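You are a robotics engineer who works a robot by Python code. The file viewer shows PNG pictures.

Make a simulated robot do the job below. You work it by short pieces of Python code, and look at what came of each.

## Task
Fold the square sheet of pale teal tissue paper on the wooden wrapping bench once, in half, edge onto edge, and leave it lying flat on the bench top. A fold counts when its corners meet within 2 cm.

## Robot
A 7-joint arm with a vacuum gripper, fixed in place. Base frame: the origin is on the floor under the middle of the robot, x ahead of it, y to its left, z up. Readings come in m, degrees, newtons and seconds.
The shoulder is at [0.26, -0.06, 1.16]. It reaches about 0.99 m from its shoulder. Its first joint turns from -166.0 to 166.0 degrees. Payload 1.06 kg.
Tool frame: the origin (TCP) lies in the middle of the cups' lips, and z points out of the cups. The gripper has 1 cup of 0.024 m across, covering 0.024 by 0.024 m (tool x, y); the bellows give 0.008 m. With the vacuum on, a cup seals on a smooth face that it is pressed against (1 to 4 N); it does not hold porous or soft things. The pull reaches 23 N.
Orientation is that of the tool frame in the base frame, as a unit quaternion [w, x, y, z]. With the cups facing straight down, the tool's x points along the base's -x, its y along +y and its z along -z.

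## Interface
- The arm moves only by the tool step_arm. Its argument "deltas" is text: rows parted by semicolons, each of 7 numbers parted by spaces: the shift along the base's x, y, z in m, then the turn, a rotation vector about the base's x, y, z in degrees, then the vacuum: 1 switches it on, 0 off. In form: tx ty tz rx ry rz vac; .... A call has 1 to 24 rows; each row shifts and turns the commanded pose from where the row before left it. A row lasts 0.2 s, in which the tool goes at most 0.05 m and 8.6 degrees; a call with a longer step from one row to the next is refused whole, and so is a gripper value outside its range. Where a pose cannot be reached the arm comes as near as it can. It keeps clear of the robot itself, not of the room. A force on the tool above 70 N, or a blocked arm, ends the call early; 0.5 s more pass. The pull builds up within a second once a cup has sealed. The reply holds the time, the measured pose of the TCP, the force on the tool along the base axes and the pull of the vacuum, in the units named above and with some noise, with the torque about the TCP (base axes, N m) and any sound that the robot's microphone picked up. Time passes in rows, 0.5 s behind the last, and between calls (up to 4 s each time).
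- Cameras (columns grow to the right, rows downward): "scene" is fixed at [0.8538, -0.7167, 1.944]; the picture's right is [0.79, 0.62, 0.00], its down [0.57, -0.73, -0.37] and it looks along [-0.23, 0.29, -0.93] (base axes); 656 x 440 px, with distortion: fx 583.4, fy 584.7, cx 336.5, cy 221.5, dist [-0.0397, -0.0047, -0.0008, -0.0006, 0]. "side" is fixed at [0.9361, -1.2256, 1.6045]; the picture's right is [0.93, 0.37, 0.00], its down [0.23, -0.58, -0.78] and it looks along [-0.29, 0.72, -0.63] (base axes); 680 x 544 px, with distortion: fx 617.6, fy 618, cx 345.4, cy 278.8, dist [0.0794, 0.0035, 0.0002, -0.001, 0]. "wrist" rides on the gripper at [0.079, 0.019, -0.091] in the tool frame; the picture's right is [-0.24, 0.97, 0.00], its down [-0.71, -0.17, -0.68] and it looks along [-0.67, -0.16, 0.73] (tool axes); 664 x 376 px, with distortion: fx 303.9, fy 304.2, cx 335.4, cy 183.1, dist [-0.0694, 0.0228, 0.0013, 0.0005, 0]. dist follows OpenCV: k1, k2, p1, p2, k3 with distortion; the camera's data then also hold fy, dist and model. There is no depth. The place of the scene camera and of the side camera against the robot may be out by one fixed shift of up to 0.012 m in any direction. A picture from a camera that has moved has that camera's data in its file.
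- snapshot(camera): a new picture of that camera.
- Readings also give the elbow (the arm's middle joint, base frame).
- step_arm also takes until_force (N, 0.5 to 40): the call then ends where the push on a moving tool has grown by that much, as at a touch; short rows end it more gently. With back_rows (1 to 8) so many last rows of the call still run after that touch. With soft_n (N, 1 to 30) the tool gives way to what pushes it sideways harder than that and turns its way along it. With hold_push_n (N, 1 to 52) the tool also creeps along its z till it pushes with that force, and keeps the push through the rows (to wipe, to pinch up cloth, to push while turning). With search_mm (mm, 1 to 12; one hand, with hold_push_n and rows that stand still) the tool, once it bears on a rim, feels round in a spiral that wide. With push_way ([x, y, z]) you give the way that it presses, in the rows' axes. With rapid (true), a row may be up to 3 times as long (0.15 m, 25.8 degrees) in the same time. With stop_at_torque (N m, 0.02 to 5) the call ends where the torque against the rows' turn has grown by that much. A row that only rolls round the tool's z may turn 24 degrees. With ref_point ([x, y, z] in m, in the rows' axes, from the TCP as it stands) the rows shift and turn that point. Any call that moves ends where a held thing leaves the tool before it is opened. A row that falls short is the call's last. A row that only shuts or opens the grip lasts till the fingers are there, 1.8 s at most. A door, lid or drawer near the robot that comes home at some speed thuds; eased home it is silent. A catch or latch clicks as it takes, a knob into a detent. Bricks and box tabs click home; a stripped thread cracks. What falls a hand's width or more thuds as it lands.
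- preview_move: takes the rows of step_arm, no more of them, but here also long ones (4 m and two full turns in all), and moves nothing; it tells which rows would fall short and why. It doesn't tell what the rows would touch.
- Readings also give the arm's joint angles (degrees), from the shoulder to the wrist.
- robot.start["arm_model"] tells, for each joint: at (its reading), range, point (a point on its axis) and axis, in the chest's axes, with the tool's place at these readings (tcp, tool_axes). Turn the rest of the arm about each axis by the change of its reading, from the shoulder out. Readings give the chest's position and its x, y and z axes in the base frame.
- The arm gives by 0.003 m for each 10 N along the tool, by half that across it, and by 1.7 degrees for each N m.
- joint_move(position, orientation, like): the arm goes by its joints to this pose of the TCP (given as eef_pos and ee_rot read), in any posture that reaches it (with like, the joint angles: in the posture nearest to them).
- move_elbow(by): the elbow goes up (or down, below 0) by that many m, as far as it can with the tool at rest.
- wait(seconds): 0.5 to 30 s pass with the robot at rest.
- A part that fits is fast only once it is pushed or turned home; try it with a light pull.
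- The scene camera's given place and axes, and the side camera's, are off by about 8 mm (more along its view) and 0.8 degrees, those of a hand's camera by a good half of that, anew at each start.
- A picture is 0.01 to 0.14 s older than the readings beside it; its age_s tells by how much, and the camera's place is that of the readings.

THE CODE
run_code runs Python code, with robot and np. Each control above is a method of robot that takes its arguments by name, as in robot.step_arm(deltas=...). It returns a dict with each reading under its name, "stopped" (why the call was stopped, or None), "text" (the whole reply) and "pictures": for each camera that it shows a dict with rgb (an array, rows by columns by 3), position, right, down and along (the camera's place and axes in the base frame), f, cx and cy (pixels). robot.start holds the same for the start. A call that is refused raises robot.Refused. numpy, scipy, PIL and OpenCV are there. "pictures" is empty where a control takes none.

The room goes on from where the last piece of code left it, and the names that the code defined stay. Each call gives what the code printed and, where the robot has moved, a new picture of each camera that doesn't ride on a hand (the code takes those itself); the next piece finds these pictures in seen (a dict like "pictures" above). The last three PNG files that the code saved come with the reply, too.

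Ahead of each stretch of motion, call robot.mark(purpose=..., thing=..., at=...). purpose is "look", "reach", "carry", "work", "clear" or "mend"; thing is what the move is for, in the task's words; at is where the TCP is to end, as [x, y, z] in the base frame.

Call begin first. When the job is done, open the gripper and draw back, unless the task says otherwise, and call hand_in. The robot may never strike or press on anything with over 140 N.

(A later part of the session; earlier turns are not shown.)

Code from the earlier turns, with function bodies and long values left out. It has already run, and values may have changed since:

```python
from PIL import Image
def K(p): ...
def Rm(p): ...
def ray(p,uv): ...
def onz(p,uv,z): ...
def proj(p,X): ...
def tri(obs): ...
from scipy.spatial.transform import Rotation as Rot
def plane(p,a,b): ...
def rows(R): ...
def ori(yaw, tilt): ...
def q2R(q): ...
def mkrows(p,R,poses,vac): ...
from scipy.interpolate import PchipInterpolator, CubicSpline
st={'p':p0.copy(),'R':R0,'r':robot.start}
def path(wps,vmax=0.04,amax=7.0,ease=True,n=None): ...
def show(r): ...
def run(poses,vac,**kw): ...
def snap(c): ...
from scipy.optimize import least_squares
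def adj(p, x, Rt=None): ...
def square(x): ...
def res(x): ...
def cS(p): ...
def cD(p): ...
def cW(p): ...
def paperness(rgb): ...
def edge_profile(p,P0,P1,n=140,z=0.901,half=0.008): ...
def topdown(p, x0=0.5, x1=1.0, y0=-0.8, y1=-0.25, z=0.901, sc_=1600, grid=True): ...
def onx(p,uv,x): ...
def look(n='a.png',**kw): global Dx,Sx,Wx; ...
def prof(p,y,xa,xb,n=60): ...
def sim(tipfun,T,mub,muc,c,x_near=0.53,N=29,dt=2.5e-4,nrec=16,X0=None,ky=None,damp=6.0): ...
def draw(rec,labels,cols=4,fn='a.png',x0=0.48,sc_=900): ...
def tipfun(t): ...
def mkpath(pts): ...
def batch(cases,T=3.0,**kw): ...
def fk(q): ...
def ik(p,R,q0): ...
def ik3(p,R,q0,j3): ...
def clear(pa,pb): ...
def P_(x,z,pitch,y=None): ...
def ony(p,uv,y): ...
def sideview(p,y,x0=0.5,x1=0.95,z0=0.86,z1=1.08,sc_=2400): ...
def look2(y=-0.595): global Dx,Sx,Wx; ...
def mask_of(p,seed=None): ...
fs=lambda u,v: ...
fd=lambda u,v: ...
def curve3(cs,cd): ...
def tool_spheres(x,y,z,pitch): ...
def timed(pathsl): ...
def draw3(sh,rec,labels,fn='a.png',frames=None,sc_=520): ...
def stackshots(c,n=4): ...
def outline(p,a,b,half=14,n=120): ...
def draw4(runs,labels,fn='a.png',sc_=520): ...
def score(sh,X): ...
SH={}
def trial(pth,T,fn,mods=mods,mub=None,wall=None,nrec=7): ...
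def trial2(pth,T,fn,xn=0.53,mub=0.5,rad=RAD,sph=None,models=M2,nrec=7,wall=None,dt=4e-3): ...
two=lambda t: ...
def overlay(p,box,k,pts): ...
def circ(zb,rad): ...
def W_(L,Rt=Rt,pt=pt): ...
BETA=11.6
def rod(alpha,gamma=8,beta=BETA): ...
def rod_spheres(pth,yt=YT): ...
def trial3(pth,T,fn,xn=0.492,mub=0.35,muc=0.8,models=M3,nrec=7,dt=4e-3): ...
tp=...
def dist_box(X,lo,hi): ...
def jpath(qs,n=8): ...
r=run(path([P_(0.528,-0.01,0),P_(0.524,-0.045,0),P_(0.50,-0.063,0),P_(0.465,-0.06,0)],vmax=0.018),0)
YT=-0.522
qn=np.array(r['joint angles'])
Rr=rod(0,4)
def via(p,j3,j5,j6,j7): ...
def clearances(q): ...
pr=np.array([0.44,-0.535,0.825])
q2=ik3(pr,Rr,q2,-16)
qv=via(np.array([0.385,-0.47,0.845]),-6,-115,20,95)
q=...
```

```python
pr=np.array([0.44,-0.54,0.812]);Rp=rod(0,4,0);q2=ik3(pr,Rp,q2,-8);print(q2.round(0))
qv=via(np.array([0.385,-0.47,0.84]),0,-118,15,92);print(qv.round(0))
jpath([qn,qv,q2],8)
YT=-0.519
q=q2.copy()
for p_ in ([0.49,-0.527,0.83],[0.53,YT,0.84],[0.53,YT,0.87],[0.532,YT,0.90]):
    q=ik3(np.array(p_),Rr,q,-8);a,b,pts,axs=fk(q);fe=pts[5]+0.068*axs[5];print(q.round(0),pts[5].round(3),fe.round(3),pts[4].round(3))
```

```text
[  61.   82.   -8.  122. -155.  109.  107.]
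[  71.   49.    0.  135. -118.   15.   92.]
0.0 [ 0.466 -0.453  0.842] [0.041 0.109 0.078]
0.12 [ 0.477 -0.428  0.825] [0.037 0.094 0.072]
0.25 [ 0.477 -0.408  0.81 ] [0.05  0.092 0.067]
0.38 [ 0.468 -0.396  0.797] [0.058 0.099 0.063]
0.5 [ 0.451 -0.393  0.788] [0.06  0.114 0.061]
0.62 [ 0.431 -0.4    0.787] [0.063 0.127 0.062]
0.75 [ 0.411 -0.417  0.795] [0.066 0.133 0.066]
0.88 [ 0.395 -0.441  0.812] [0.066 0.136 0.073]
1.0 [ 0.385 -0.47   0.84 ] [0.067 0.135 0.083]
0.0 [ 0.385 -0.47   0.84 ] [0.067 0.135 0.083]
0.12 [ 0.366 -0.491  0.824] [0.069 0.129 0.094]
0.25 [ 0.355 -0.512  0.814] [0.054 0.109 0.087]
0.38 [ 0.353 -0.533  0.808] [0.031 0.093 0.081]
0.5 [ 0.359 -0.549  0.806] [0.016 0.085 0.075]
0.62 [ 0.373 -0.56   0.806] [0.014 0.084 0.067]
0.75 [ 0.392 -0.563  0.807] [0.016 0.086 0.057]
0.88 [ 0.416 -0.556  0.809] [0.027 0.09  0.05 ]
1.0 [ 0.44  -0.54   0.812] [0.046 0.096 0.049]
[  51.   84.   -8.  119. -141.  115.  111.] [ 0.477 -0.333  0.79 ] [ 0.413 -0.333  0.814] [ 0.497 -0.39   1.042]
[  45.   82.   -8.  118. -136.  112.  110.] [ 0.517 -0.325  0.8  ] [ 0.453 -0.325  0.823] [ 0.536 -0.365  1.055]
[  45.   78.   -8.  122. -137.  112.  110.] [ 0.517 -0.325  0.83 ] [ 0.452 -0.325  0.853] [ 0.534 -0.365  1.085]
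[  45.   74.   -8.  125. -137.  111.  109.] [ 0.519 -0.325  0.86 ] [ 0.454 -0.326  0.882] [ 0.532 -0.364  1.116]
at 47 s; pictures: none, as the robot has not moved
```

```python
def jm(q):
    a,b,_,_=fk(q);R_=Rot.from_matrix(b);return jmove(a,R_,q)
def jmove(p,R_,q):
    x,y,z,w_=R_.as_quat()
    r=robot.joint_move(position=list(map(float,p)),orientation=[w_,x,y,z],like=list(map(float,q)));show(r)
    st['p']=np.array(p,float);st['R']=R_;st['r']=r;return r
robot.mark(purpose='reach',thing="tissue paper, underside of its overhanging edge, with the tool's side",at=[0.53,YT,0.84])
r=jm(qv)
q2=ik3(pr,Rp,q2,-9);r=jmove(pr,Rp,q2)
ps=path([([0.49,-0.528,0.825],rod(0,4,8)),([0.529,YT,0.838],rod(0,4))],vmax=0.022)
print(robot.preview_move(deltas=rows(mkrows(st['p'],st['R'],ps,0)))['text'])
r=run(ps,0)
look2()
```

```text
time: 49.6 | eef_pos: [0.385, -0.4706, 0.8406] | ee_rot: [-0.066, 0.382, 0.916, -0.101] | contact_force: [0.3, -0.2, -0.1] | torque: [-0.02, 0.03, 0.01] | pull: 0.0 | joint angles: [70.8, 48.4, -0.5, 134.8, -117.5, 14.7, 92.0] | elbow: [0.3698, -0.3779, 1.4048] | chest position: [0.2614, -0.0014, 1.1599] | chest axes: [[1.0, 0.0, -0.0009], [0.0, 1.0, 0.0011], [0.0009, -0.0011, 1.0]]
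time: 51.9 | eef_pos: [0.4394, -0.5399, 0.8106] | ee_rot: [0.025, -0.023, 0.708, -0.706] | contact_force: [0.6, 0.3, 0.2] | torque: [0.04, 0.0, -0.02] | pull: 0.1 | joint angles: [46.3, 82.9, -19.1, 124.2, -144.3, 100.5, 120.9] | elbow: [0.5339, -0.3716, 1.173] | chest position: [0.2616, -0.0014, 1.1599] | chest axes: [[1.0, 0.0, -0.001], [0.0, 1.0, 0.0011], [0.001, -0.0011, 1.0]]
every row is in reach
time: 53.6 | eef_pos: [0.5287, -0.5189, 0.8368] | ee_rot: [-0.028, 0.02, -0.633, 0.774] | contact_force: [-0.5, 0.0, 0.4] | torque: [0.0, -0.01, 0.01] | pull: 0.1 | joint angles: [29.9, 84.2, -19.9, 119.7, -124.4, 98.8, 121.0] | elbow: [0.6117, -0.2814, 1.1666] | joints allow a turn about the tool's z of: [60.0, -310.0] | chest position: [0.2617, -0.0012, 1.1599] | chest axes: [[1.0, 0.0, -0.0011], [0.0, 1.0, 0.0009], [0.0011, -0.0009, 1.0]]
at 54 s; pictures: scene, side, a.png, b.png, c.png
```

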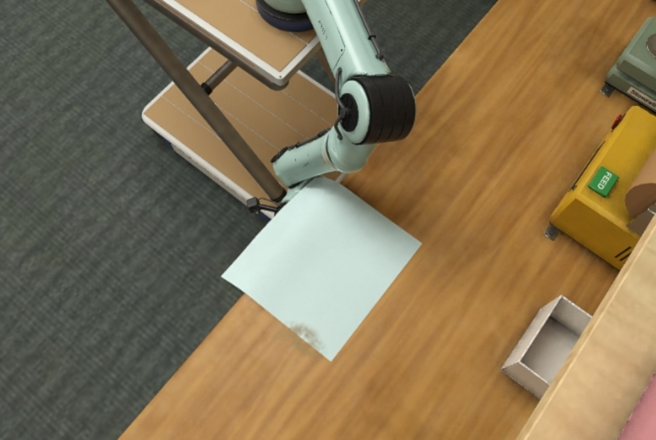

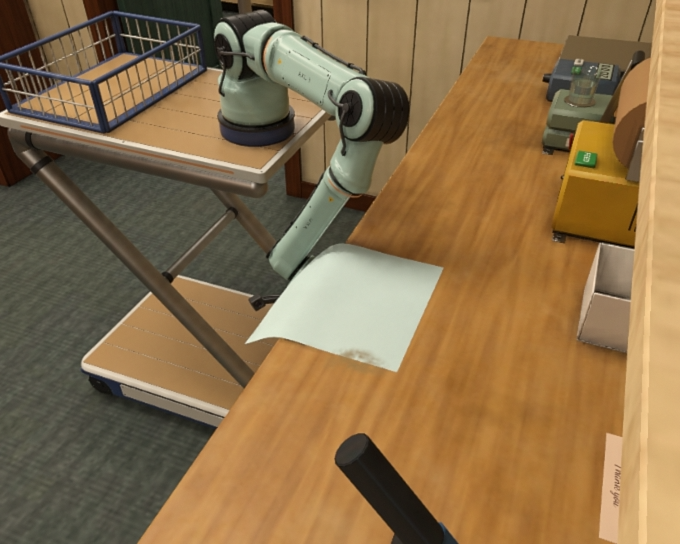

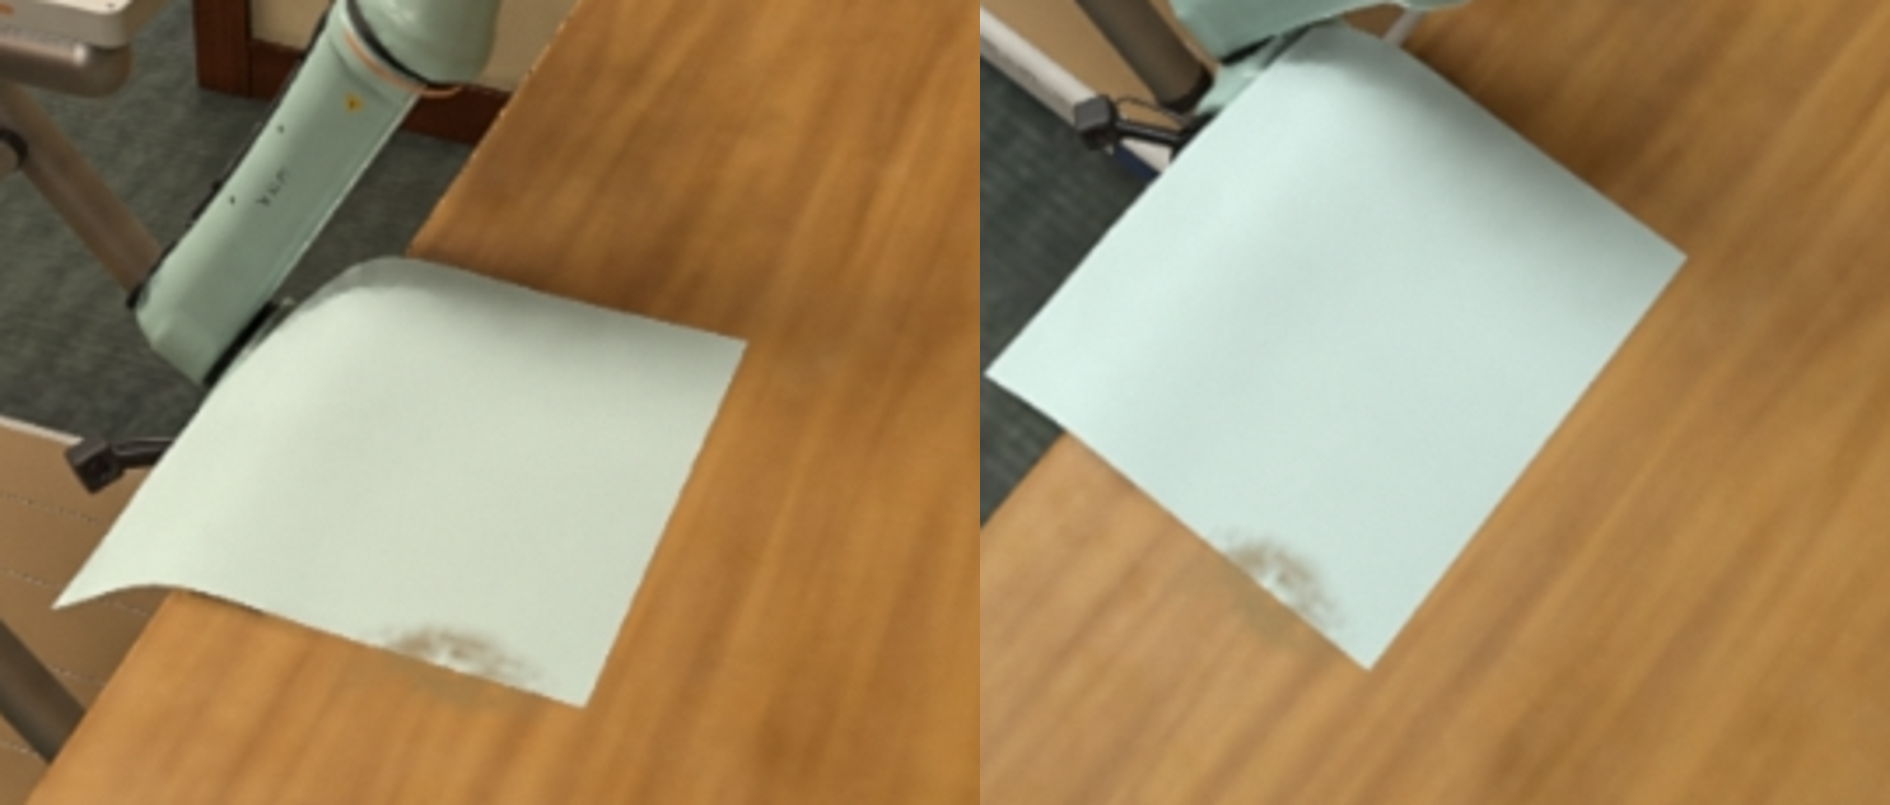

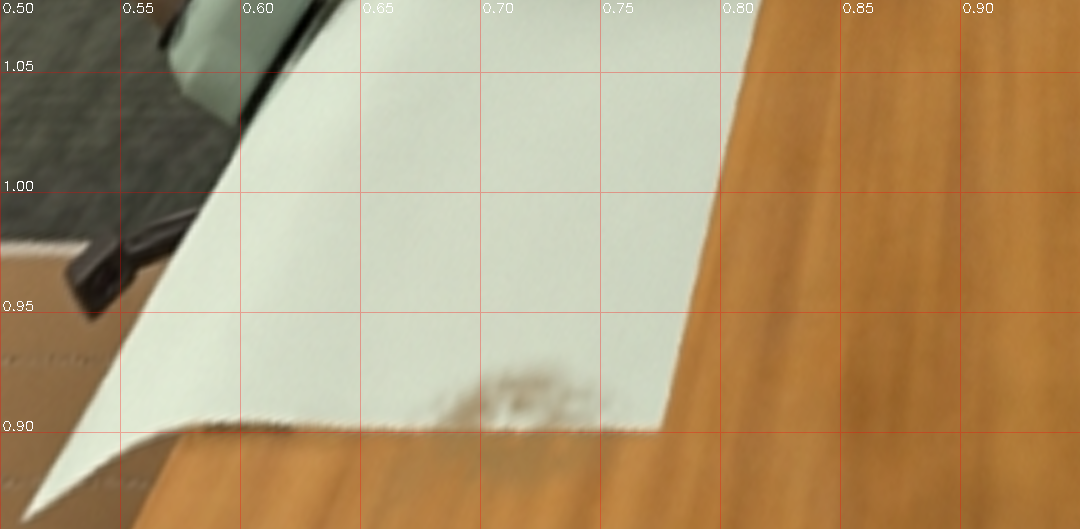

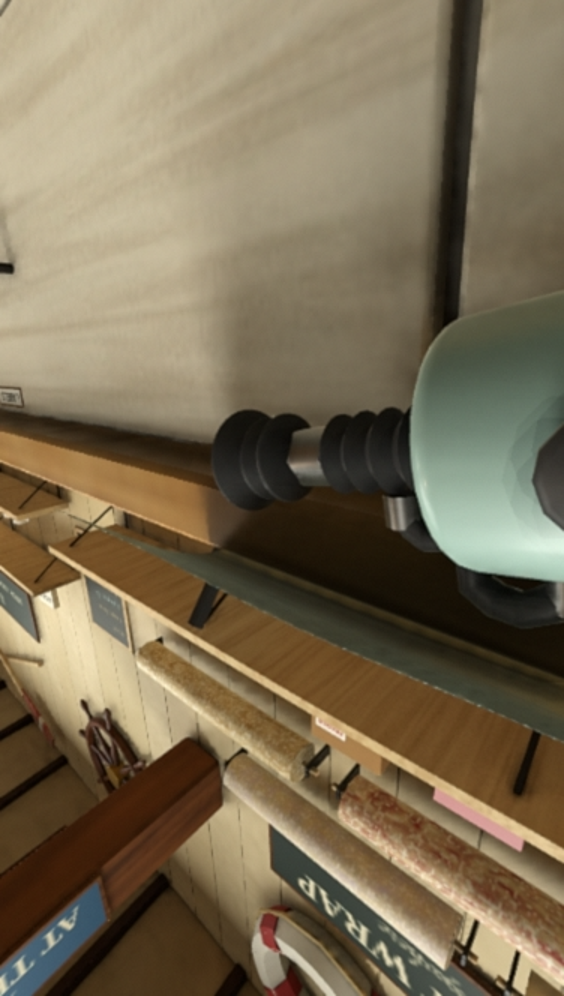

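```python
q=np.array(r['joint angles']);a,b,pts,axs=fk(q);fe=pts[5]+0.068*axs[5]
print('wrist',pts[5].round(3),'fe',fe.round(3),'j5pt',pts[4].round(3),axs[5].round(2))
items=[(np.array([[0.505,-0.3145,0.866],[0.505,-0.5945,0.866]]),(255,0,0)),(np.array([fe,pts[4]]),(0,0,255)),(np.array([fe,pts[5],a]),(255,255,0))]
Image.fromarray(np.hstack([overlay(Dx,(260,215,360,315),9,items),overlay(Sx,(260,140,360,240),9,items)])).save('a.png')
Image.fromarray(np.hstack([overlay(Dx,(260,215,360,315),9,[]),overlay(Sx,(260,140,360,240),9,[])])).save('b.png')
```

```text
wrist [ 0.517 -0.324  0.8  ] fe [ 0.458 -0.321  0.834] j5pt [ 0.583 -0.308  1.049] [-0.86  0.04  0.5 ]
at 54 s; pictures: a.png, b.png
```

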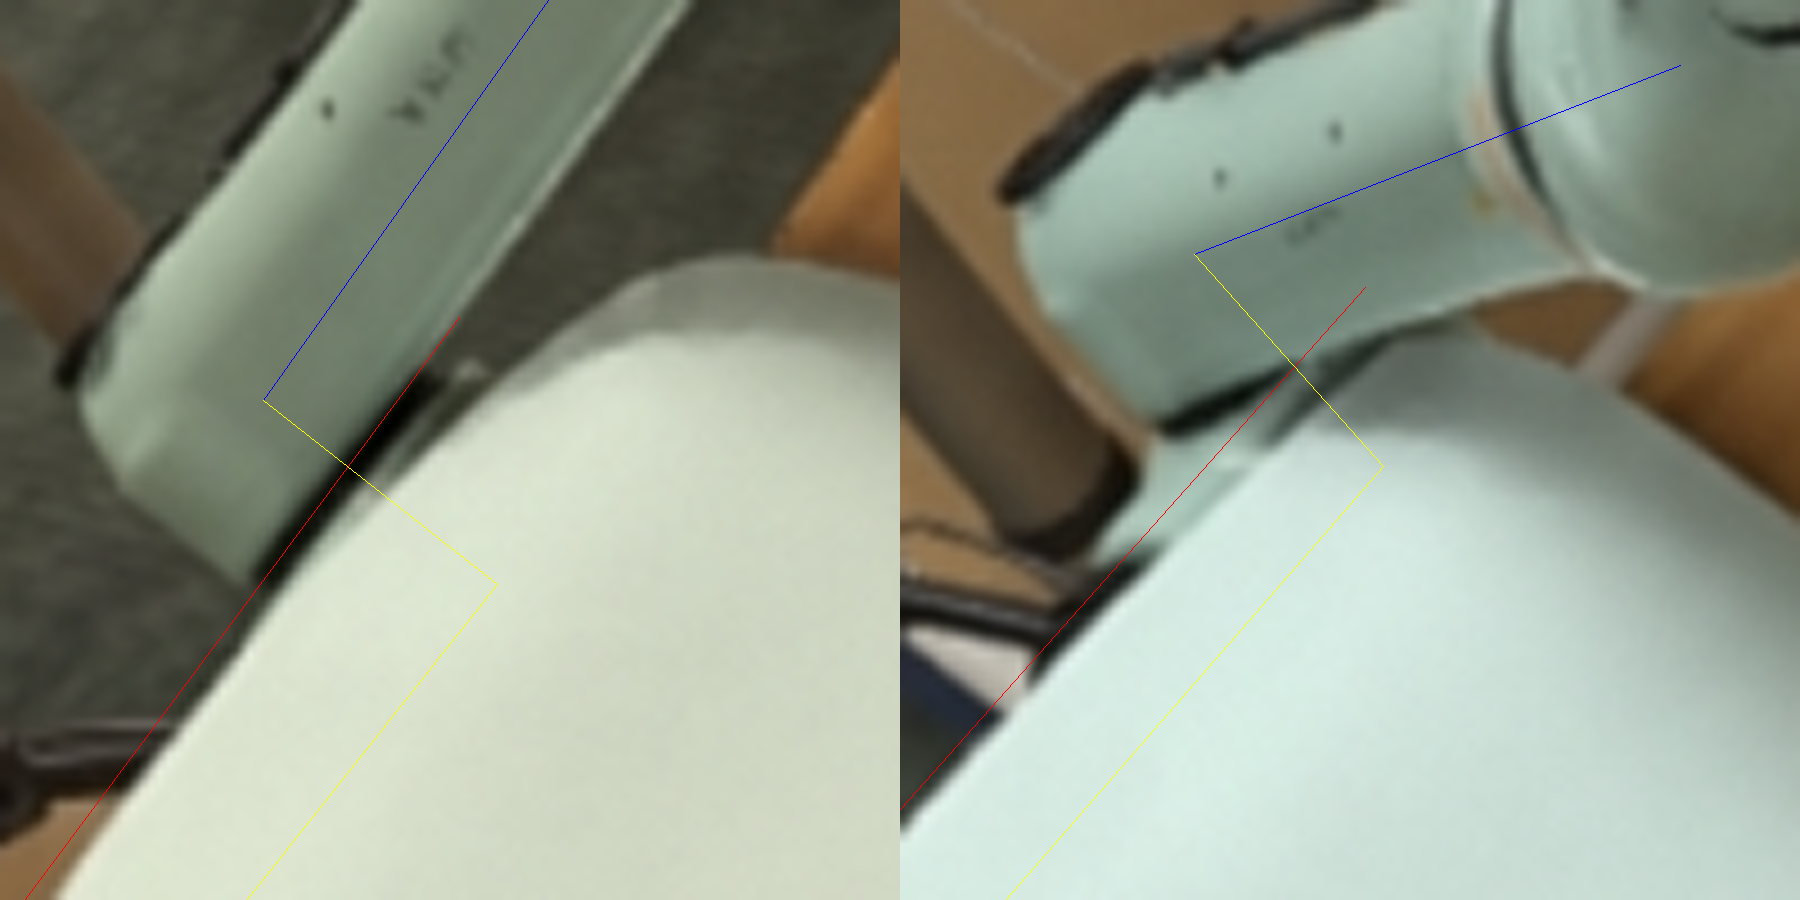

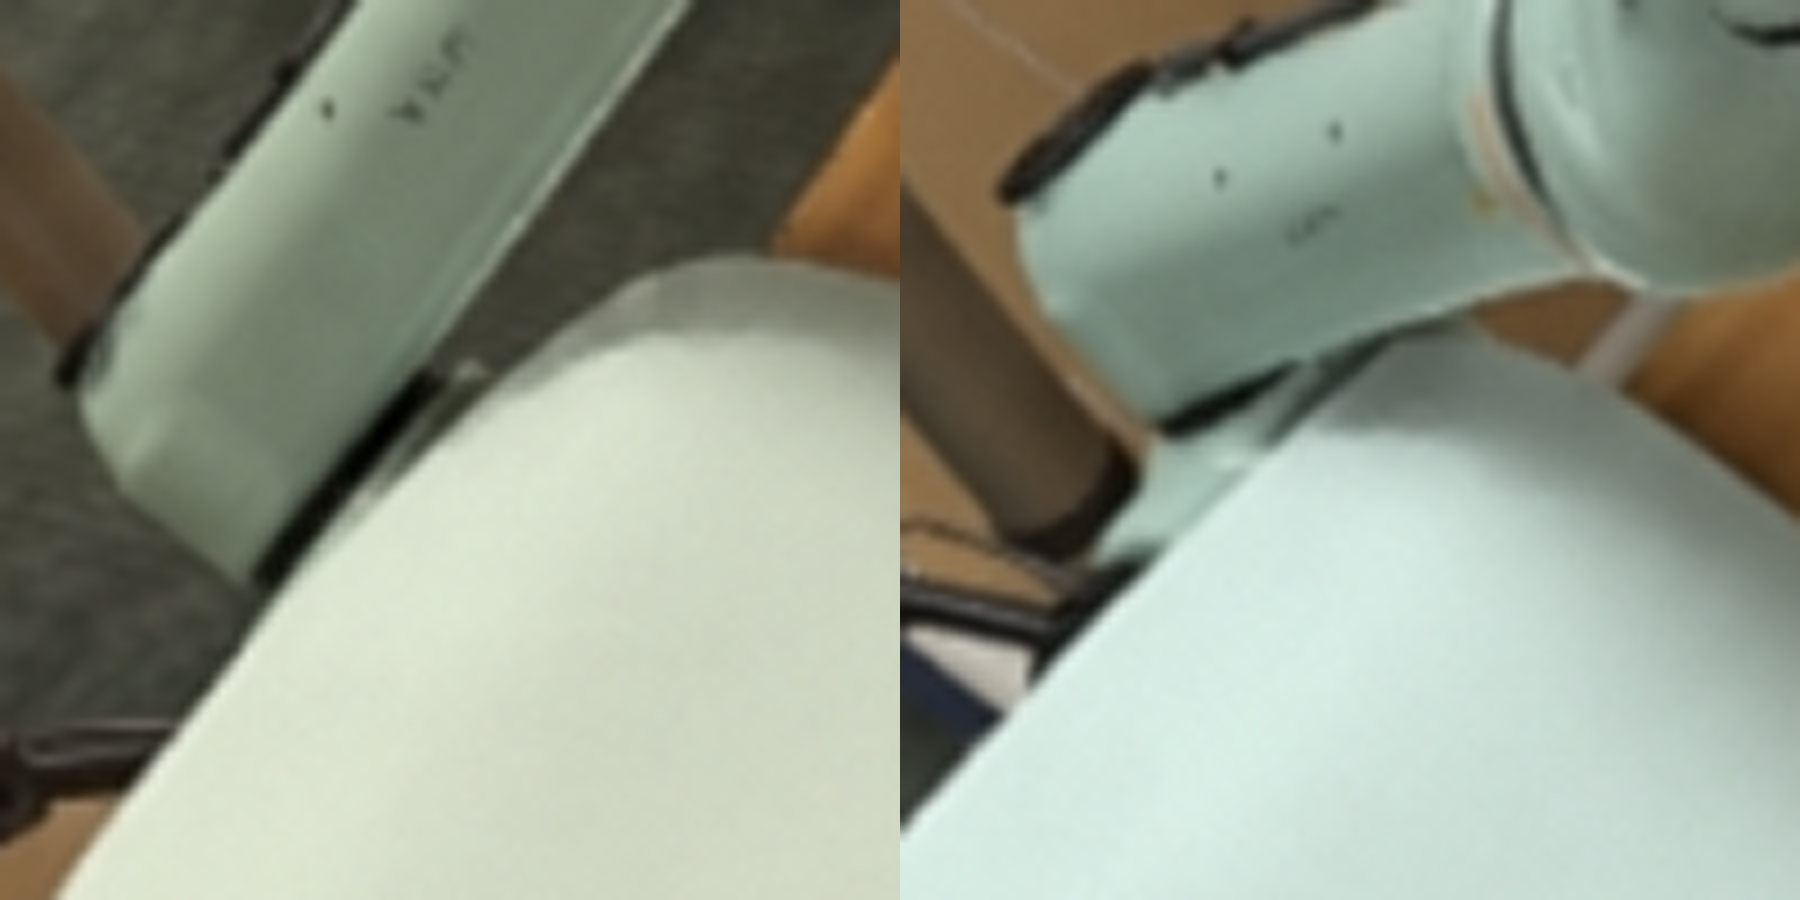

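```python
YT=-0.512
robot.mark(purpose='mend',thing="tissue paper, its left corner freed from the forearm",at=[0.547,YT,0.845])
ps=path([([0.547,YT,0.843],rod(-5,20))],vmax=0.01,amax=5)
print(robot.preview_move(deltas=rows(mkrows(st['p'],st['R'],ps,0)))['text'])
r=run(ps,0)
look2()
Image.fromarray(np.hstack([overlay(Dx,(230,200,380,360),6,[]),overlay(Sx,(210,140,360,300),6,[])])).save('a.png')
q=np.array(r['joint angles']);a,b,pts,axs=fk(q);fe=pts[5]+0.068*axs[5]
print('wrist',pts[5].round(3),'fe',fe.round(3),'j5pt',pts[4].round(3),axs[5].round(2))
```

```text
every row is in reach
time: 55.4 | eef_pos: [0.5473, -0.5113, 0.8436] | ee_rot: [-0.163, 0.077, -0.617, 0.766] | contact_force: [0.3, -1.0, -0.6] | torque: [0.03, -0.02, -0.04] | pull: 0.0 | joint angles: [21.4, 89.2, -31.3, 121.3, -130.7, 99.3, 138.1] | elbow: [0.638, -0.2327, 1.1311] | joints allow a turn about the tool's z of: [50.0, -330.0] | chest position: [0.2617, -0.0011, 1.1599] | chest axes: [[1.0, -0.0001, -0.0011], [0.0001, 1.0, 0.0008], [0.0011, -0.0008, 1.0]]
wrist [ 0.484 -0.33   0.8  ] fe [ 0.434 -0.336  0.845] j5pt [ 0.592 -0.279  1.029] [-0.74 -0.09  0.67]
at 56 s; pictures: scene, side, b.png, c.png, a.png
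```

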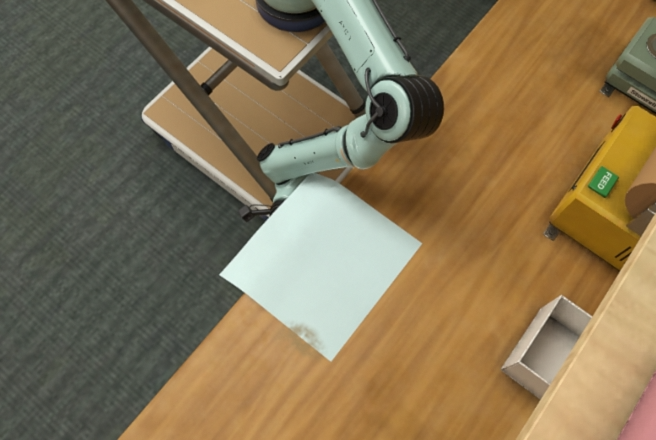

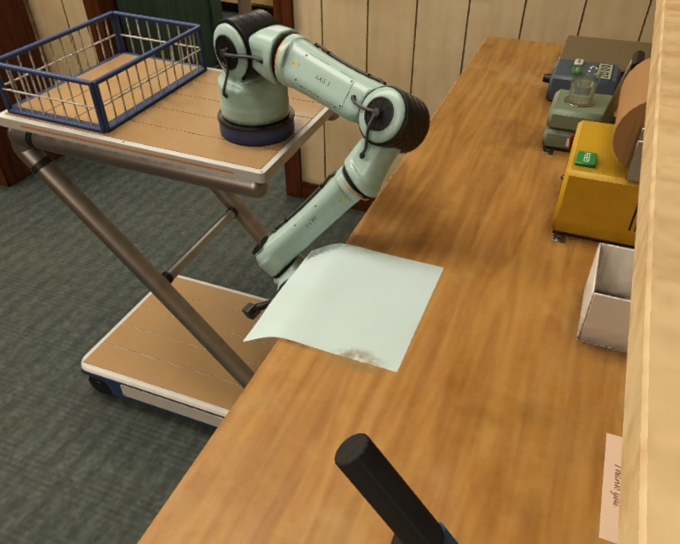

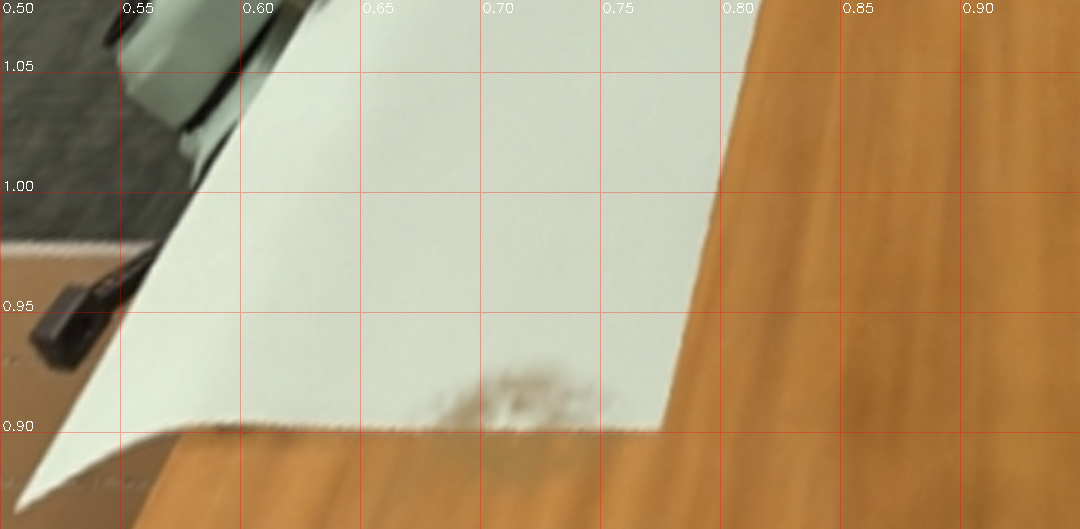

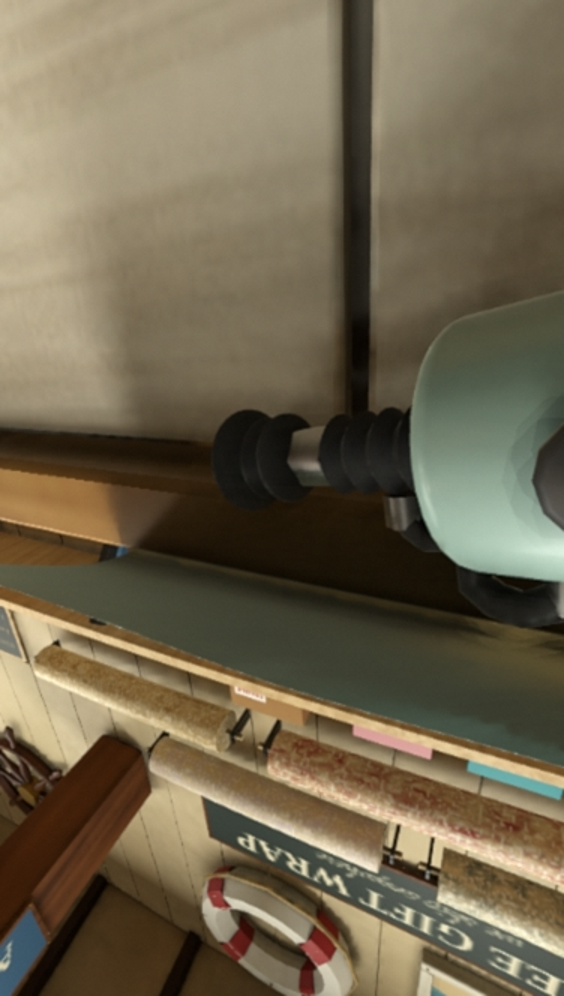

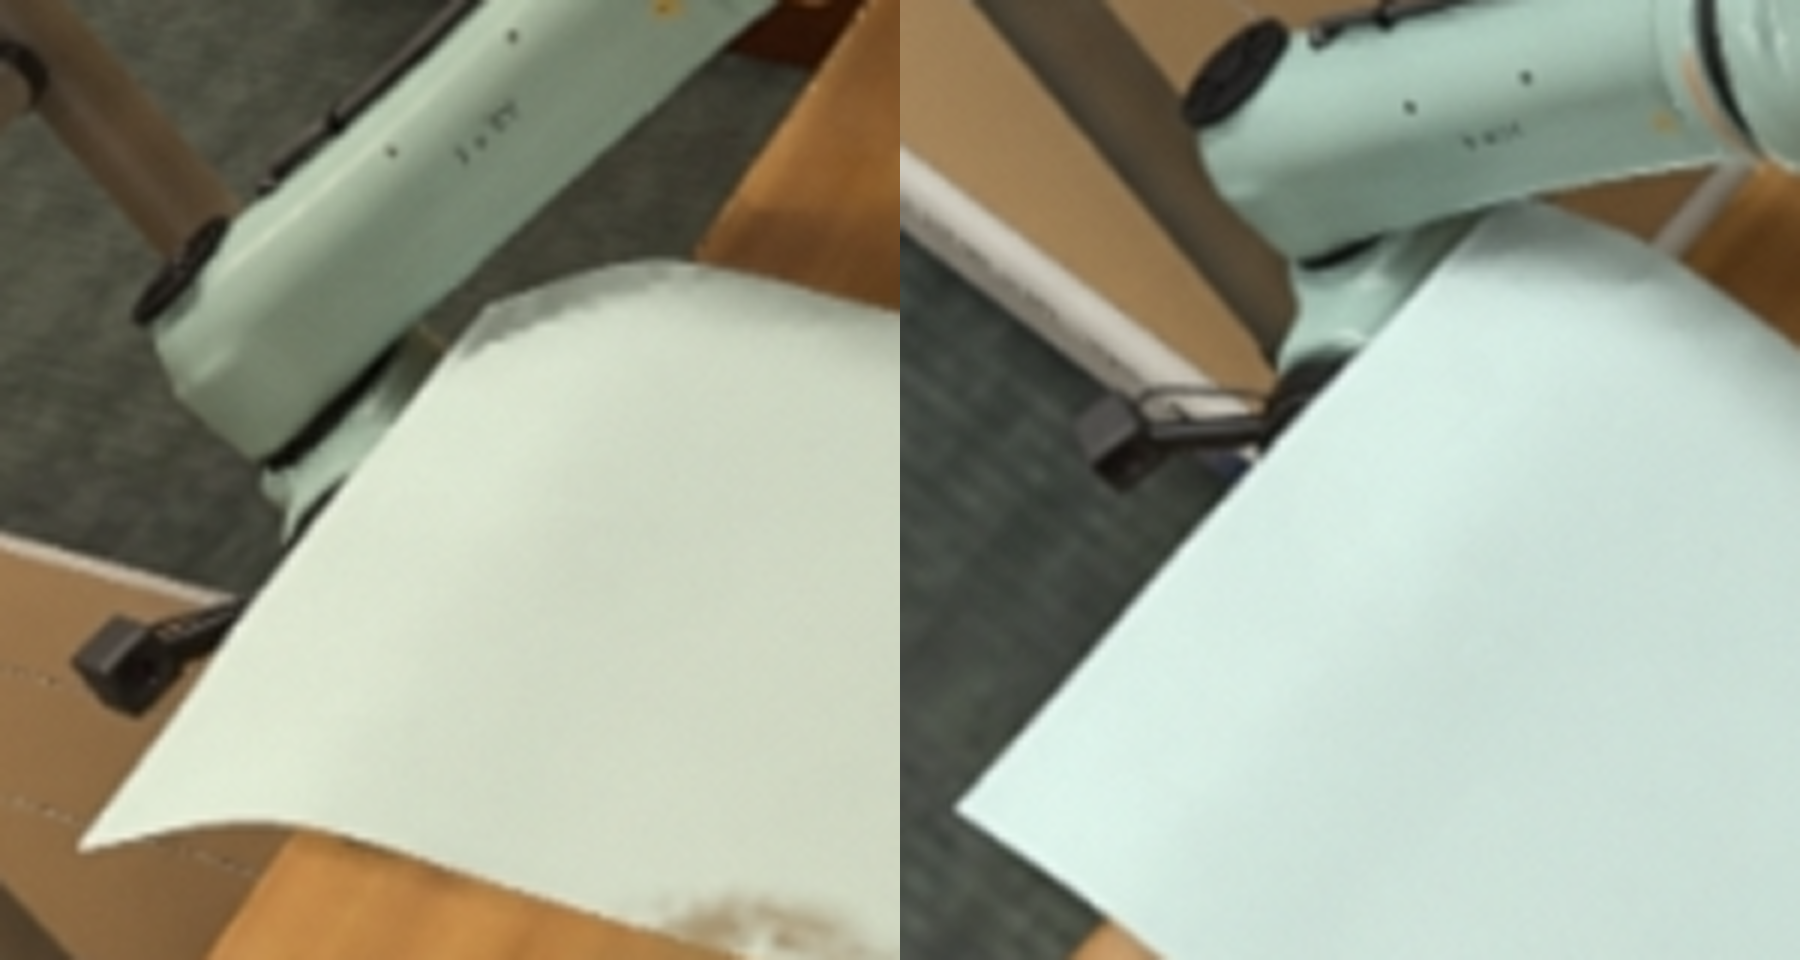

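```python
SH[13,0]=Imp(13,0).prep();SH[13,1]=Imp(13,1).prep()
def rod_spheres(pth,yt=None):
    p=np.array(pth,float);A=PchipInterpolator(p[:,0],p[:,1:])(np.linspace(0,1,401));o=[]
    for x,z,al,ga in A:
        a=rod(al,ga).as_matrix()[:,2];tip=np.array([x,yt or YT,z]);o.append([tip-0.005*a,tip-0.125*a,tip-0.198*a])
    o=np.array(o)
    def f(t):
        i=min(int(t*400),399);a=t*400-i;return (o[i]*(1-a)+o[i+1]*a)[None]
    return f
def report(runs):
    for sh,rec in runs:
        N=sh.N;s=''
        for fr in rec[2:]:
            G=fr[0][:,0].reshape(N,N,3);i=min(int(0.04/sh.h),N-2);d=(G[i]-G[i+1])[N//4:3*N//4+1].mean(0)
            s+=' | a%4d s%2d/%2d f%.2f/%.2f/%.2f far%.3f'%(np.degrees(np.arctan2(d[2],-d[0])),fr[2][0,0,0]*1000,fr[2][0,1,0]*1000,*fr[3][0],G[-1,:,0].mean())
        print(s)
sw=[(0,0.547,-0.057,-5,20),(0.1,0.547,-0.057,-5,20),(0.22,0.547,-0.012,0,20),(0.34,0.55,0.022,24,19),(0.46,0.563,0.055,50,16),(0.6,0.592,0.08,80,12),(0.74,0.64,0.088,115,8),(0.87,0.69,0.07,150,4),(1,0.73,0.035,175,0)]
M3=[(9,1,0.07,1e10),(9,0,0.07,1e10),(11,1,0.065,1e10),(11,0,0.065,1e10),(11,0,0.07,1e8),(13,1,0.065,1e9)]
runs=trial3(sw,4.2,'a.png',xn=0.495,mub=0.35,muc=0.9,models=M3);report(runs)
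```

```text
| a   8 s47/ 6 f0.27/0.16/0.00 far0.779 | a  28 s50/11 f0.19/0.21/0.02 far0.777 | a  46 s55/22 f0.19/0.19/0.04 far0.783 | a  56 s58/27 f0.15/0.20/0.03 far0.820 | a  47 s56/21 f0.13/0.23/0.04 far0.892 | a  31 s60/ 8 f0.00/0.37/0.00 far0.948
 | a   8 s51/11 f0.24/0.18/0.00 far0.775 | a  27 s54/18 f0.15/0.25/0.01 far0.773 | a  45 s60/27 f0.14/0.25/0.01 far0.778 | a  54 s64/33 f0.12/0.25/0.01 far0.813 | a  45 s65/27 f0.09/0.28/0.01 far0.884 | a  31 s77/16 f0.00/0.35/0.01 far0.933
 | a   8 s43/ 2 f0.27/0.13/0.00 far0.783 | a  30 s46/ 9 f0.15/0.25/0.00 far0.780 | a  53 s51/21 f0.10/0.25/0.00 far0.782 | a  80 s62/34 f0.18/0.14/0.01 far0.794 | a 131 s76/62 f0.22/0.00/0.00 far0.795 | a-179 s61/74 f0.00/0.00/0.00 far0.795
 | a  10 s49/ 8 f0.26/0.14/0.00 far0.778 | a  34 s53/16 f0.21/0.17/0.01 far0.774 | a  58 s58/28 f0.19/0.17/0.00 far0.775 | a  87 s64/44 f0.16/0.15/0.00 far0.785 | a 135 s72/73 f0.00/0.09/0.00 far0.787 | a 179 s226/217 f0.00/0.00/0.00 far0.787
 | a  13 s50/12 f0.25/0.13/0.00 far0.777 | a  41 s54/19 f0.23/0.15/0.00 far0.774 | a  68 s59/31 f0.22/0.12/0.00 far0.774 | a  97 s57/42 f0.14/0.07/0.00 far0.800 | a 167 s50/56 f0.23/0.00/0.00 far0.811 | a-157 s56/84 f0.19/0.29/0.00 far0.811
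 | a   9 s45/ 6 f0.19/0.19/0.00 far0.780 | a  27 s48/14 f0.04/0.31/0.00 far0.777 | a  45 s54/25 f0.00/0.36/0.00 far0.780 | a  63 s68/33 f0.06/0.26/0.00 far0.803 | a  83 s85/39 f0.19/0.17/0.00 far0.844 | a  42 s85/ 9 f0.00/0.34/0.00 far0.915
at 56 s; pictures: a.png
```

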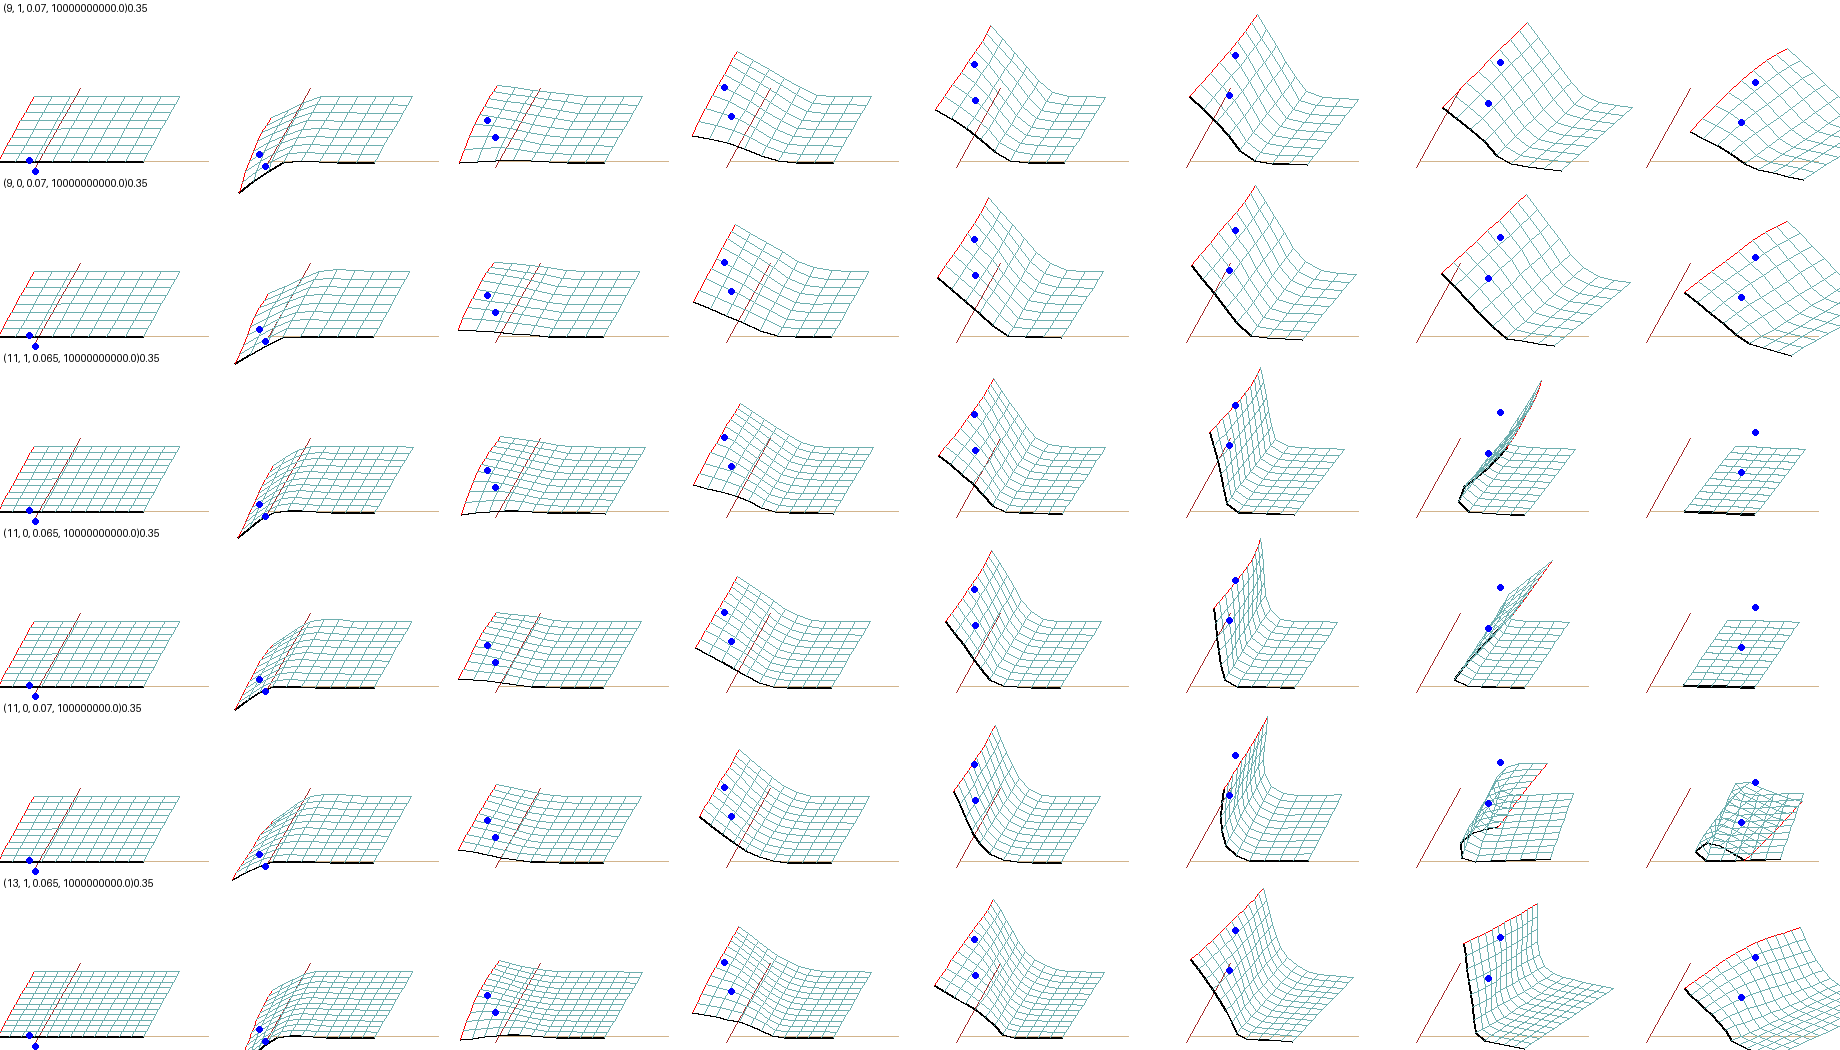

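```python
def Q_(x,z,al,ga,y=None,beta=BETA): return ([x,YT if y is None else y,0.9+z],rod(al,ga,beta))
robot.mark(purpose='work',thing='tissue paper, near half turned over onto the far half',at=[0.735,YT,0.935])
ps=path([Q_(0.547,-0.03,-3,20),Q_(0.547,-0.012,2,20),Q_(0.549,0.015,19,19)],vmax=0.012,amax=6)
print(robot.preview_move(deltas=rows(mkrows(st['p'],st['R'],ps,0)))['text'])
r=run(ps,0)
def look3(y=-0.5945,x0=0.45):
    global Sx,Dx,Wx
    Sx=cS(snap('scene'));Dx=cD(snap('side'));Wx=cW(snap('wrist'))
    Image.fromarray(np.hstack([overlay(Dx,(230,170,500,400),4,[]),overlay(Sx,(200,145,470,375),4,[])])).save('a.png')
    Image.fromarray(sideview(Dx,y,x0=x0,x1=x0+0.45,z0=0.86,z1=1.08)).save('b.png')
    Image.fromarray(Wx['rgb']).resize((996,564),Image.BICUBIC).save('c.png')
    q=np.array(st['r']['joint angles']);a,b,pts,axs=fk(q);fe=pts[5]+0.068*axs[5]
    print('wrist',pts[5].round(3),'fe',fe.round(3),'j5pt',pts[4].round(3),axs[5].round(2))
look3()
```

```text
every row is in reach
time: 57.7 | eef_pos: [0.5494, -0.5118, 0.9166] | ee_rot: [-0.023, 0.229, -0.636, 0.736] | contact_force: [0.2, 0.2, 0.0] | torque: [-0.01, -0.01, -0.01] | pull: 0.0 | joint angles: [14.2, 80.0, -42.8, 132.2, -144.4, 88.9, 121.0] | elbow: [0.6548, -0.1875, 1.2057] | joints allow a turn about the tool's z of: [80.0, -330.0] | chest position: [0.2608, -0.0009, 1.1602] | chest axes: [[1.0, 0.0, -0.0011], [0.0, 1.0, 0.0008], [0.0011, -0.0008, 1.0]]
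wrist [ 0.477 -0.328  0.899] fe [ 0.434 -0.34   0.951] j5pt [ 0.602 -0.253  1.113] [-0.63 -0.18  0.75]
at 58 s; pictures: scene, side, b.png, c.png
```

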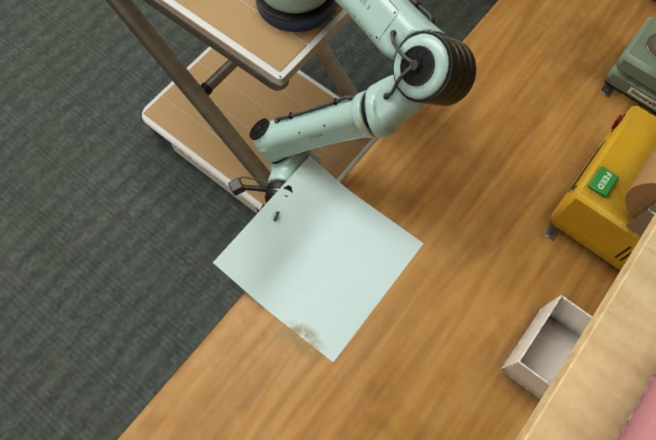

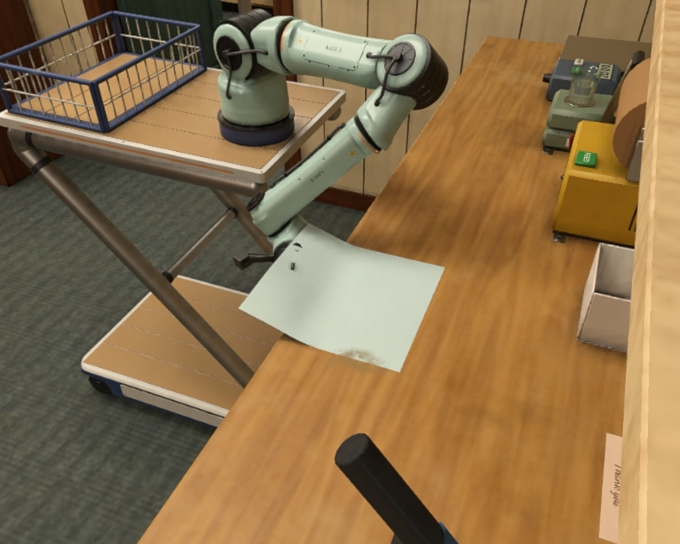

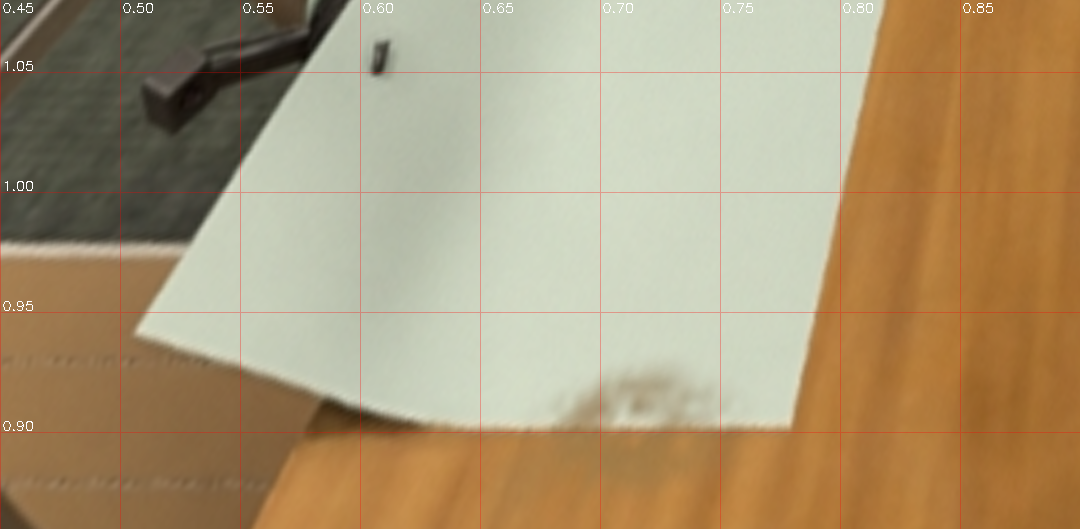

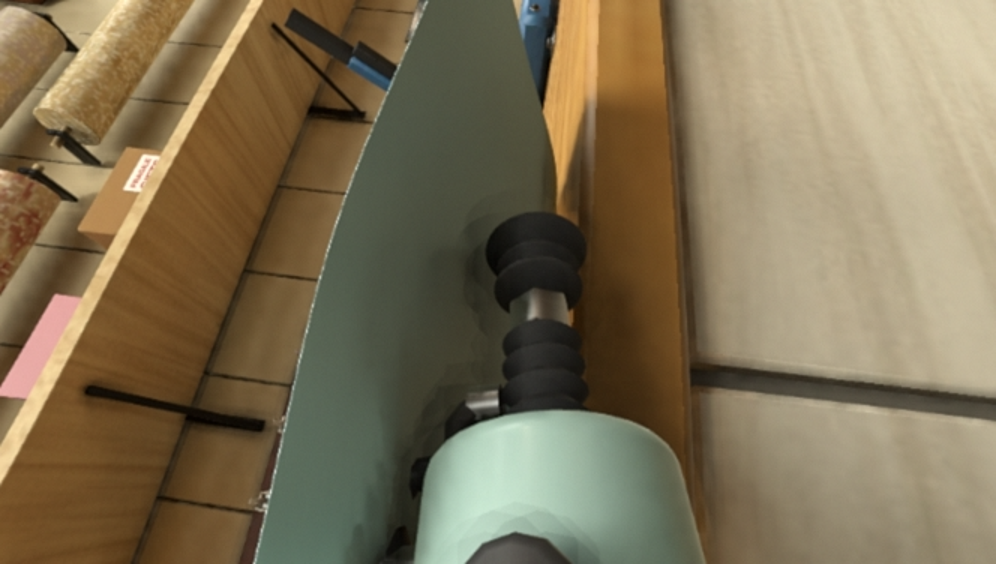

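```python
Image.fromarray(np.hstack([overlay(Dx,(230,170,500,400),3,[]),overlay(Sx,(200,145,470,375),3,[])])).save('d.png')
def c3(d,s): 
    X,e=tri([(Dx,d),(Sx,s)]);return X.round(4),np.round(e,1).tolist()
print('A',c3((307,224),(310,156)),'D',c3((239,309),(213,263)),'B',c3((444.5,266.5),(422,243)),'C',c3((400.5,371),(334.5,361)))
```

```text
A (array([ 0.5   , -0.3122,  0.9251]), [[0.8, 0.2], [-0.7, -0.3]]) D (array([ 0.5057, -0.5924,  0.9372]), [[-0.2, -0.0], [0.2, 0.1]]) B (array([ 0.7762, -0.3138,  0.9017]), [[-0.5, -0.1], [0.4, 0.2]]) C (array([ 0.78  , -0.5888,  0.8983]), [[0.2, 0.0], [-0.2, -0.1]])
at 58 s; pictures: d.png
```

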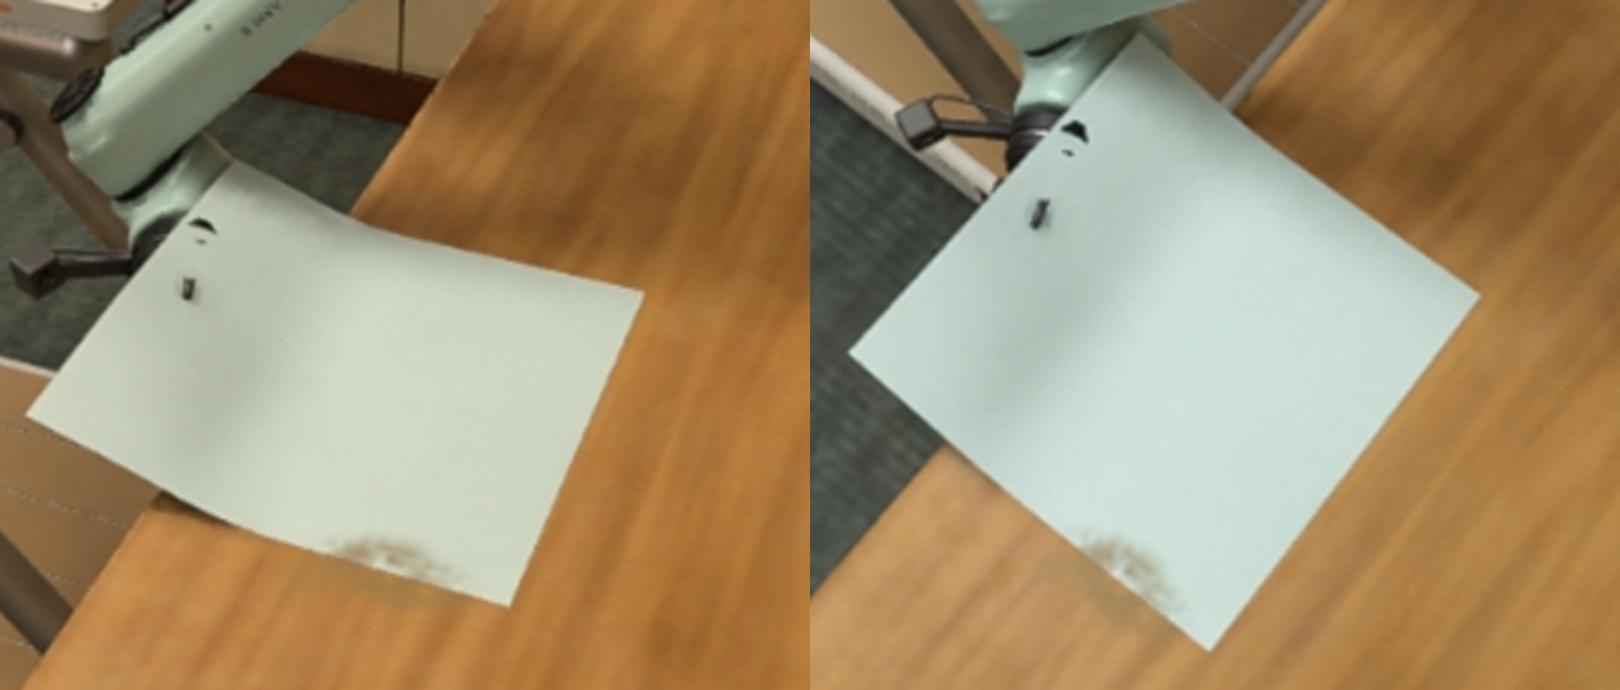

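```python
ps=path([Q_(0.554,0.037,35,16.5,beta=9.5),Q_(0.566,0.06,54,13,beta=8.5)],vmax=0.01,amax=6)
print(robot.preview_move(deltas=rows(mkrows(st['p'],st['R'],ps,0)))['text'])
r=run(ps,0)
look3()
Image.fromarray(np.hstack([overlay(Dx,(230,170,500,400),3,[]),overlay(Sx,(200,145,470,375),3,[])])).save('d.png')
```

```text
every row is in reach
time: 59.9 | eef_pos: [0.566, -0.513, 0.9584] | ee_rot: [0.219, 0.408, -0.619, 0.635] | contact_force: [-0.5, 0.2, 0.0] | torque: [-0.02, 0.0, 0.0] | pull: 0.1 | joint angles: [2.5, 73.0, -54.8, 135.2, -153.2, 63.7, 89.3] | elbow: [0.6605, -0.1107, 1.2589] | joints allow a turn about the tool's z of: [140.0, -290.0] | chest position: [0.2608, -0.0008, 1.1602] | chest axes: [[1.0, -0.0001, -0.0012], [0.0001, 1.0, 0.0006], [0.0012, -0.0006, 1.0]]
wrist [ 0.517 -0.32   0.981] fe [ 0.477 -0.336  1.034] j5pt [ 0.623 -0.198  1.182] [-0.58 -0.23  0.78]
at 61 s; pictures: scene, side, b.png, c.png, d.png
```

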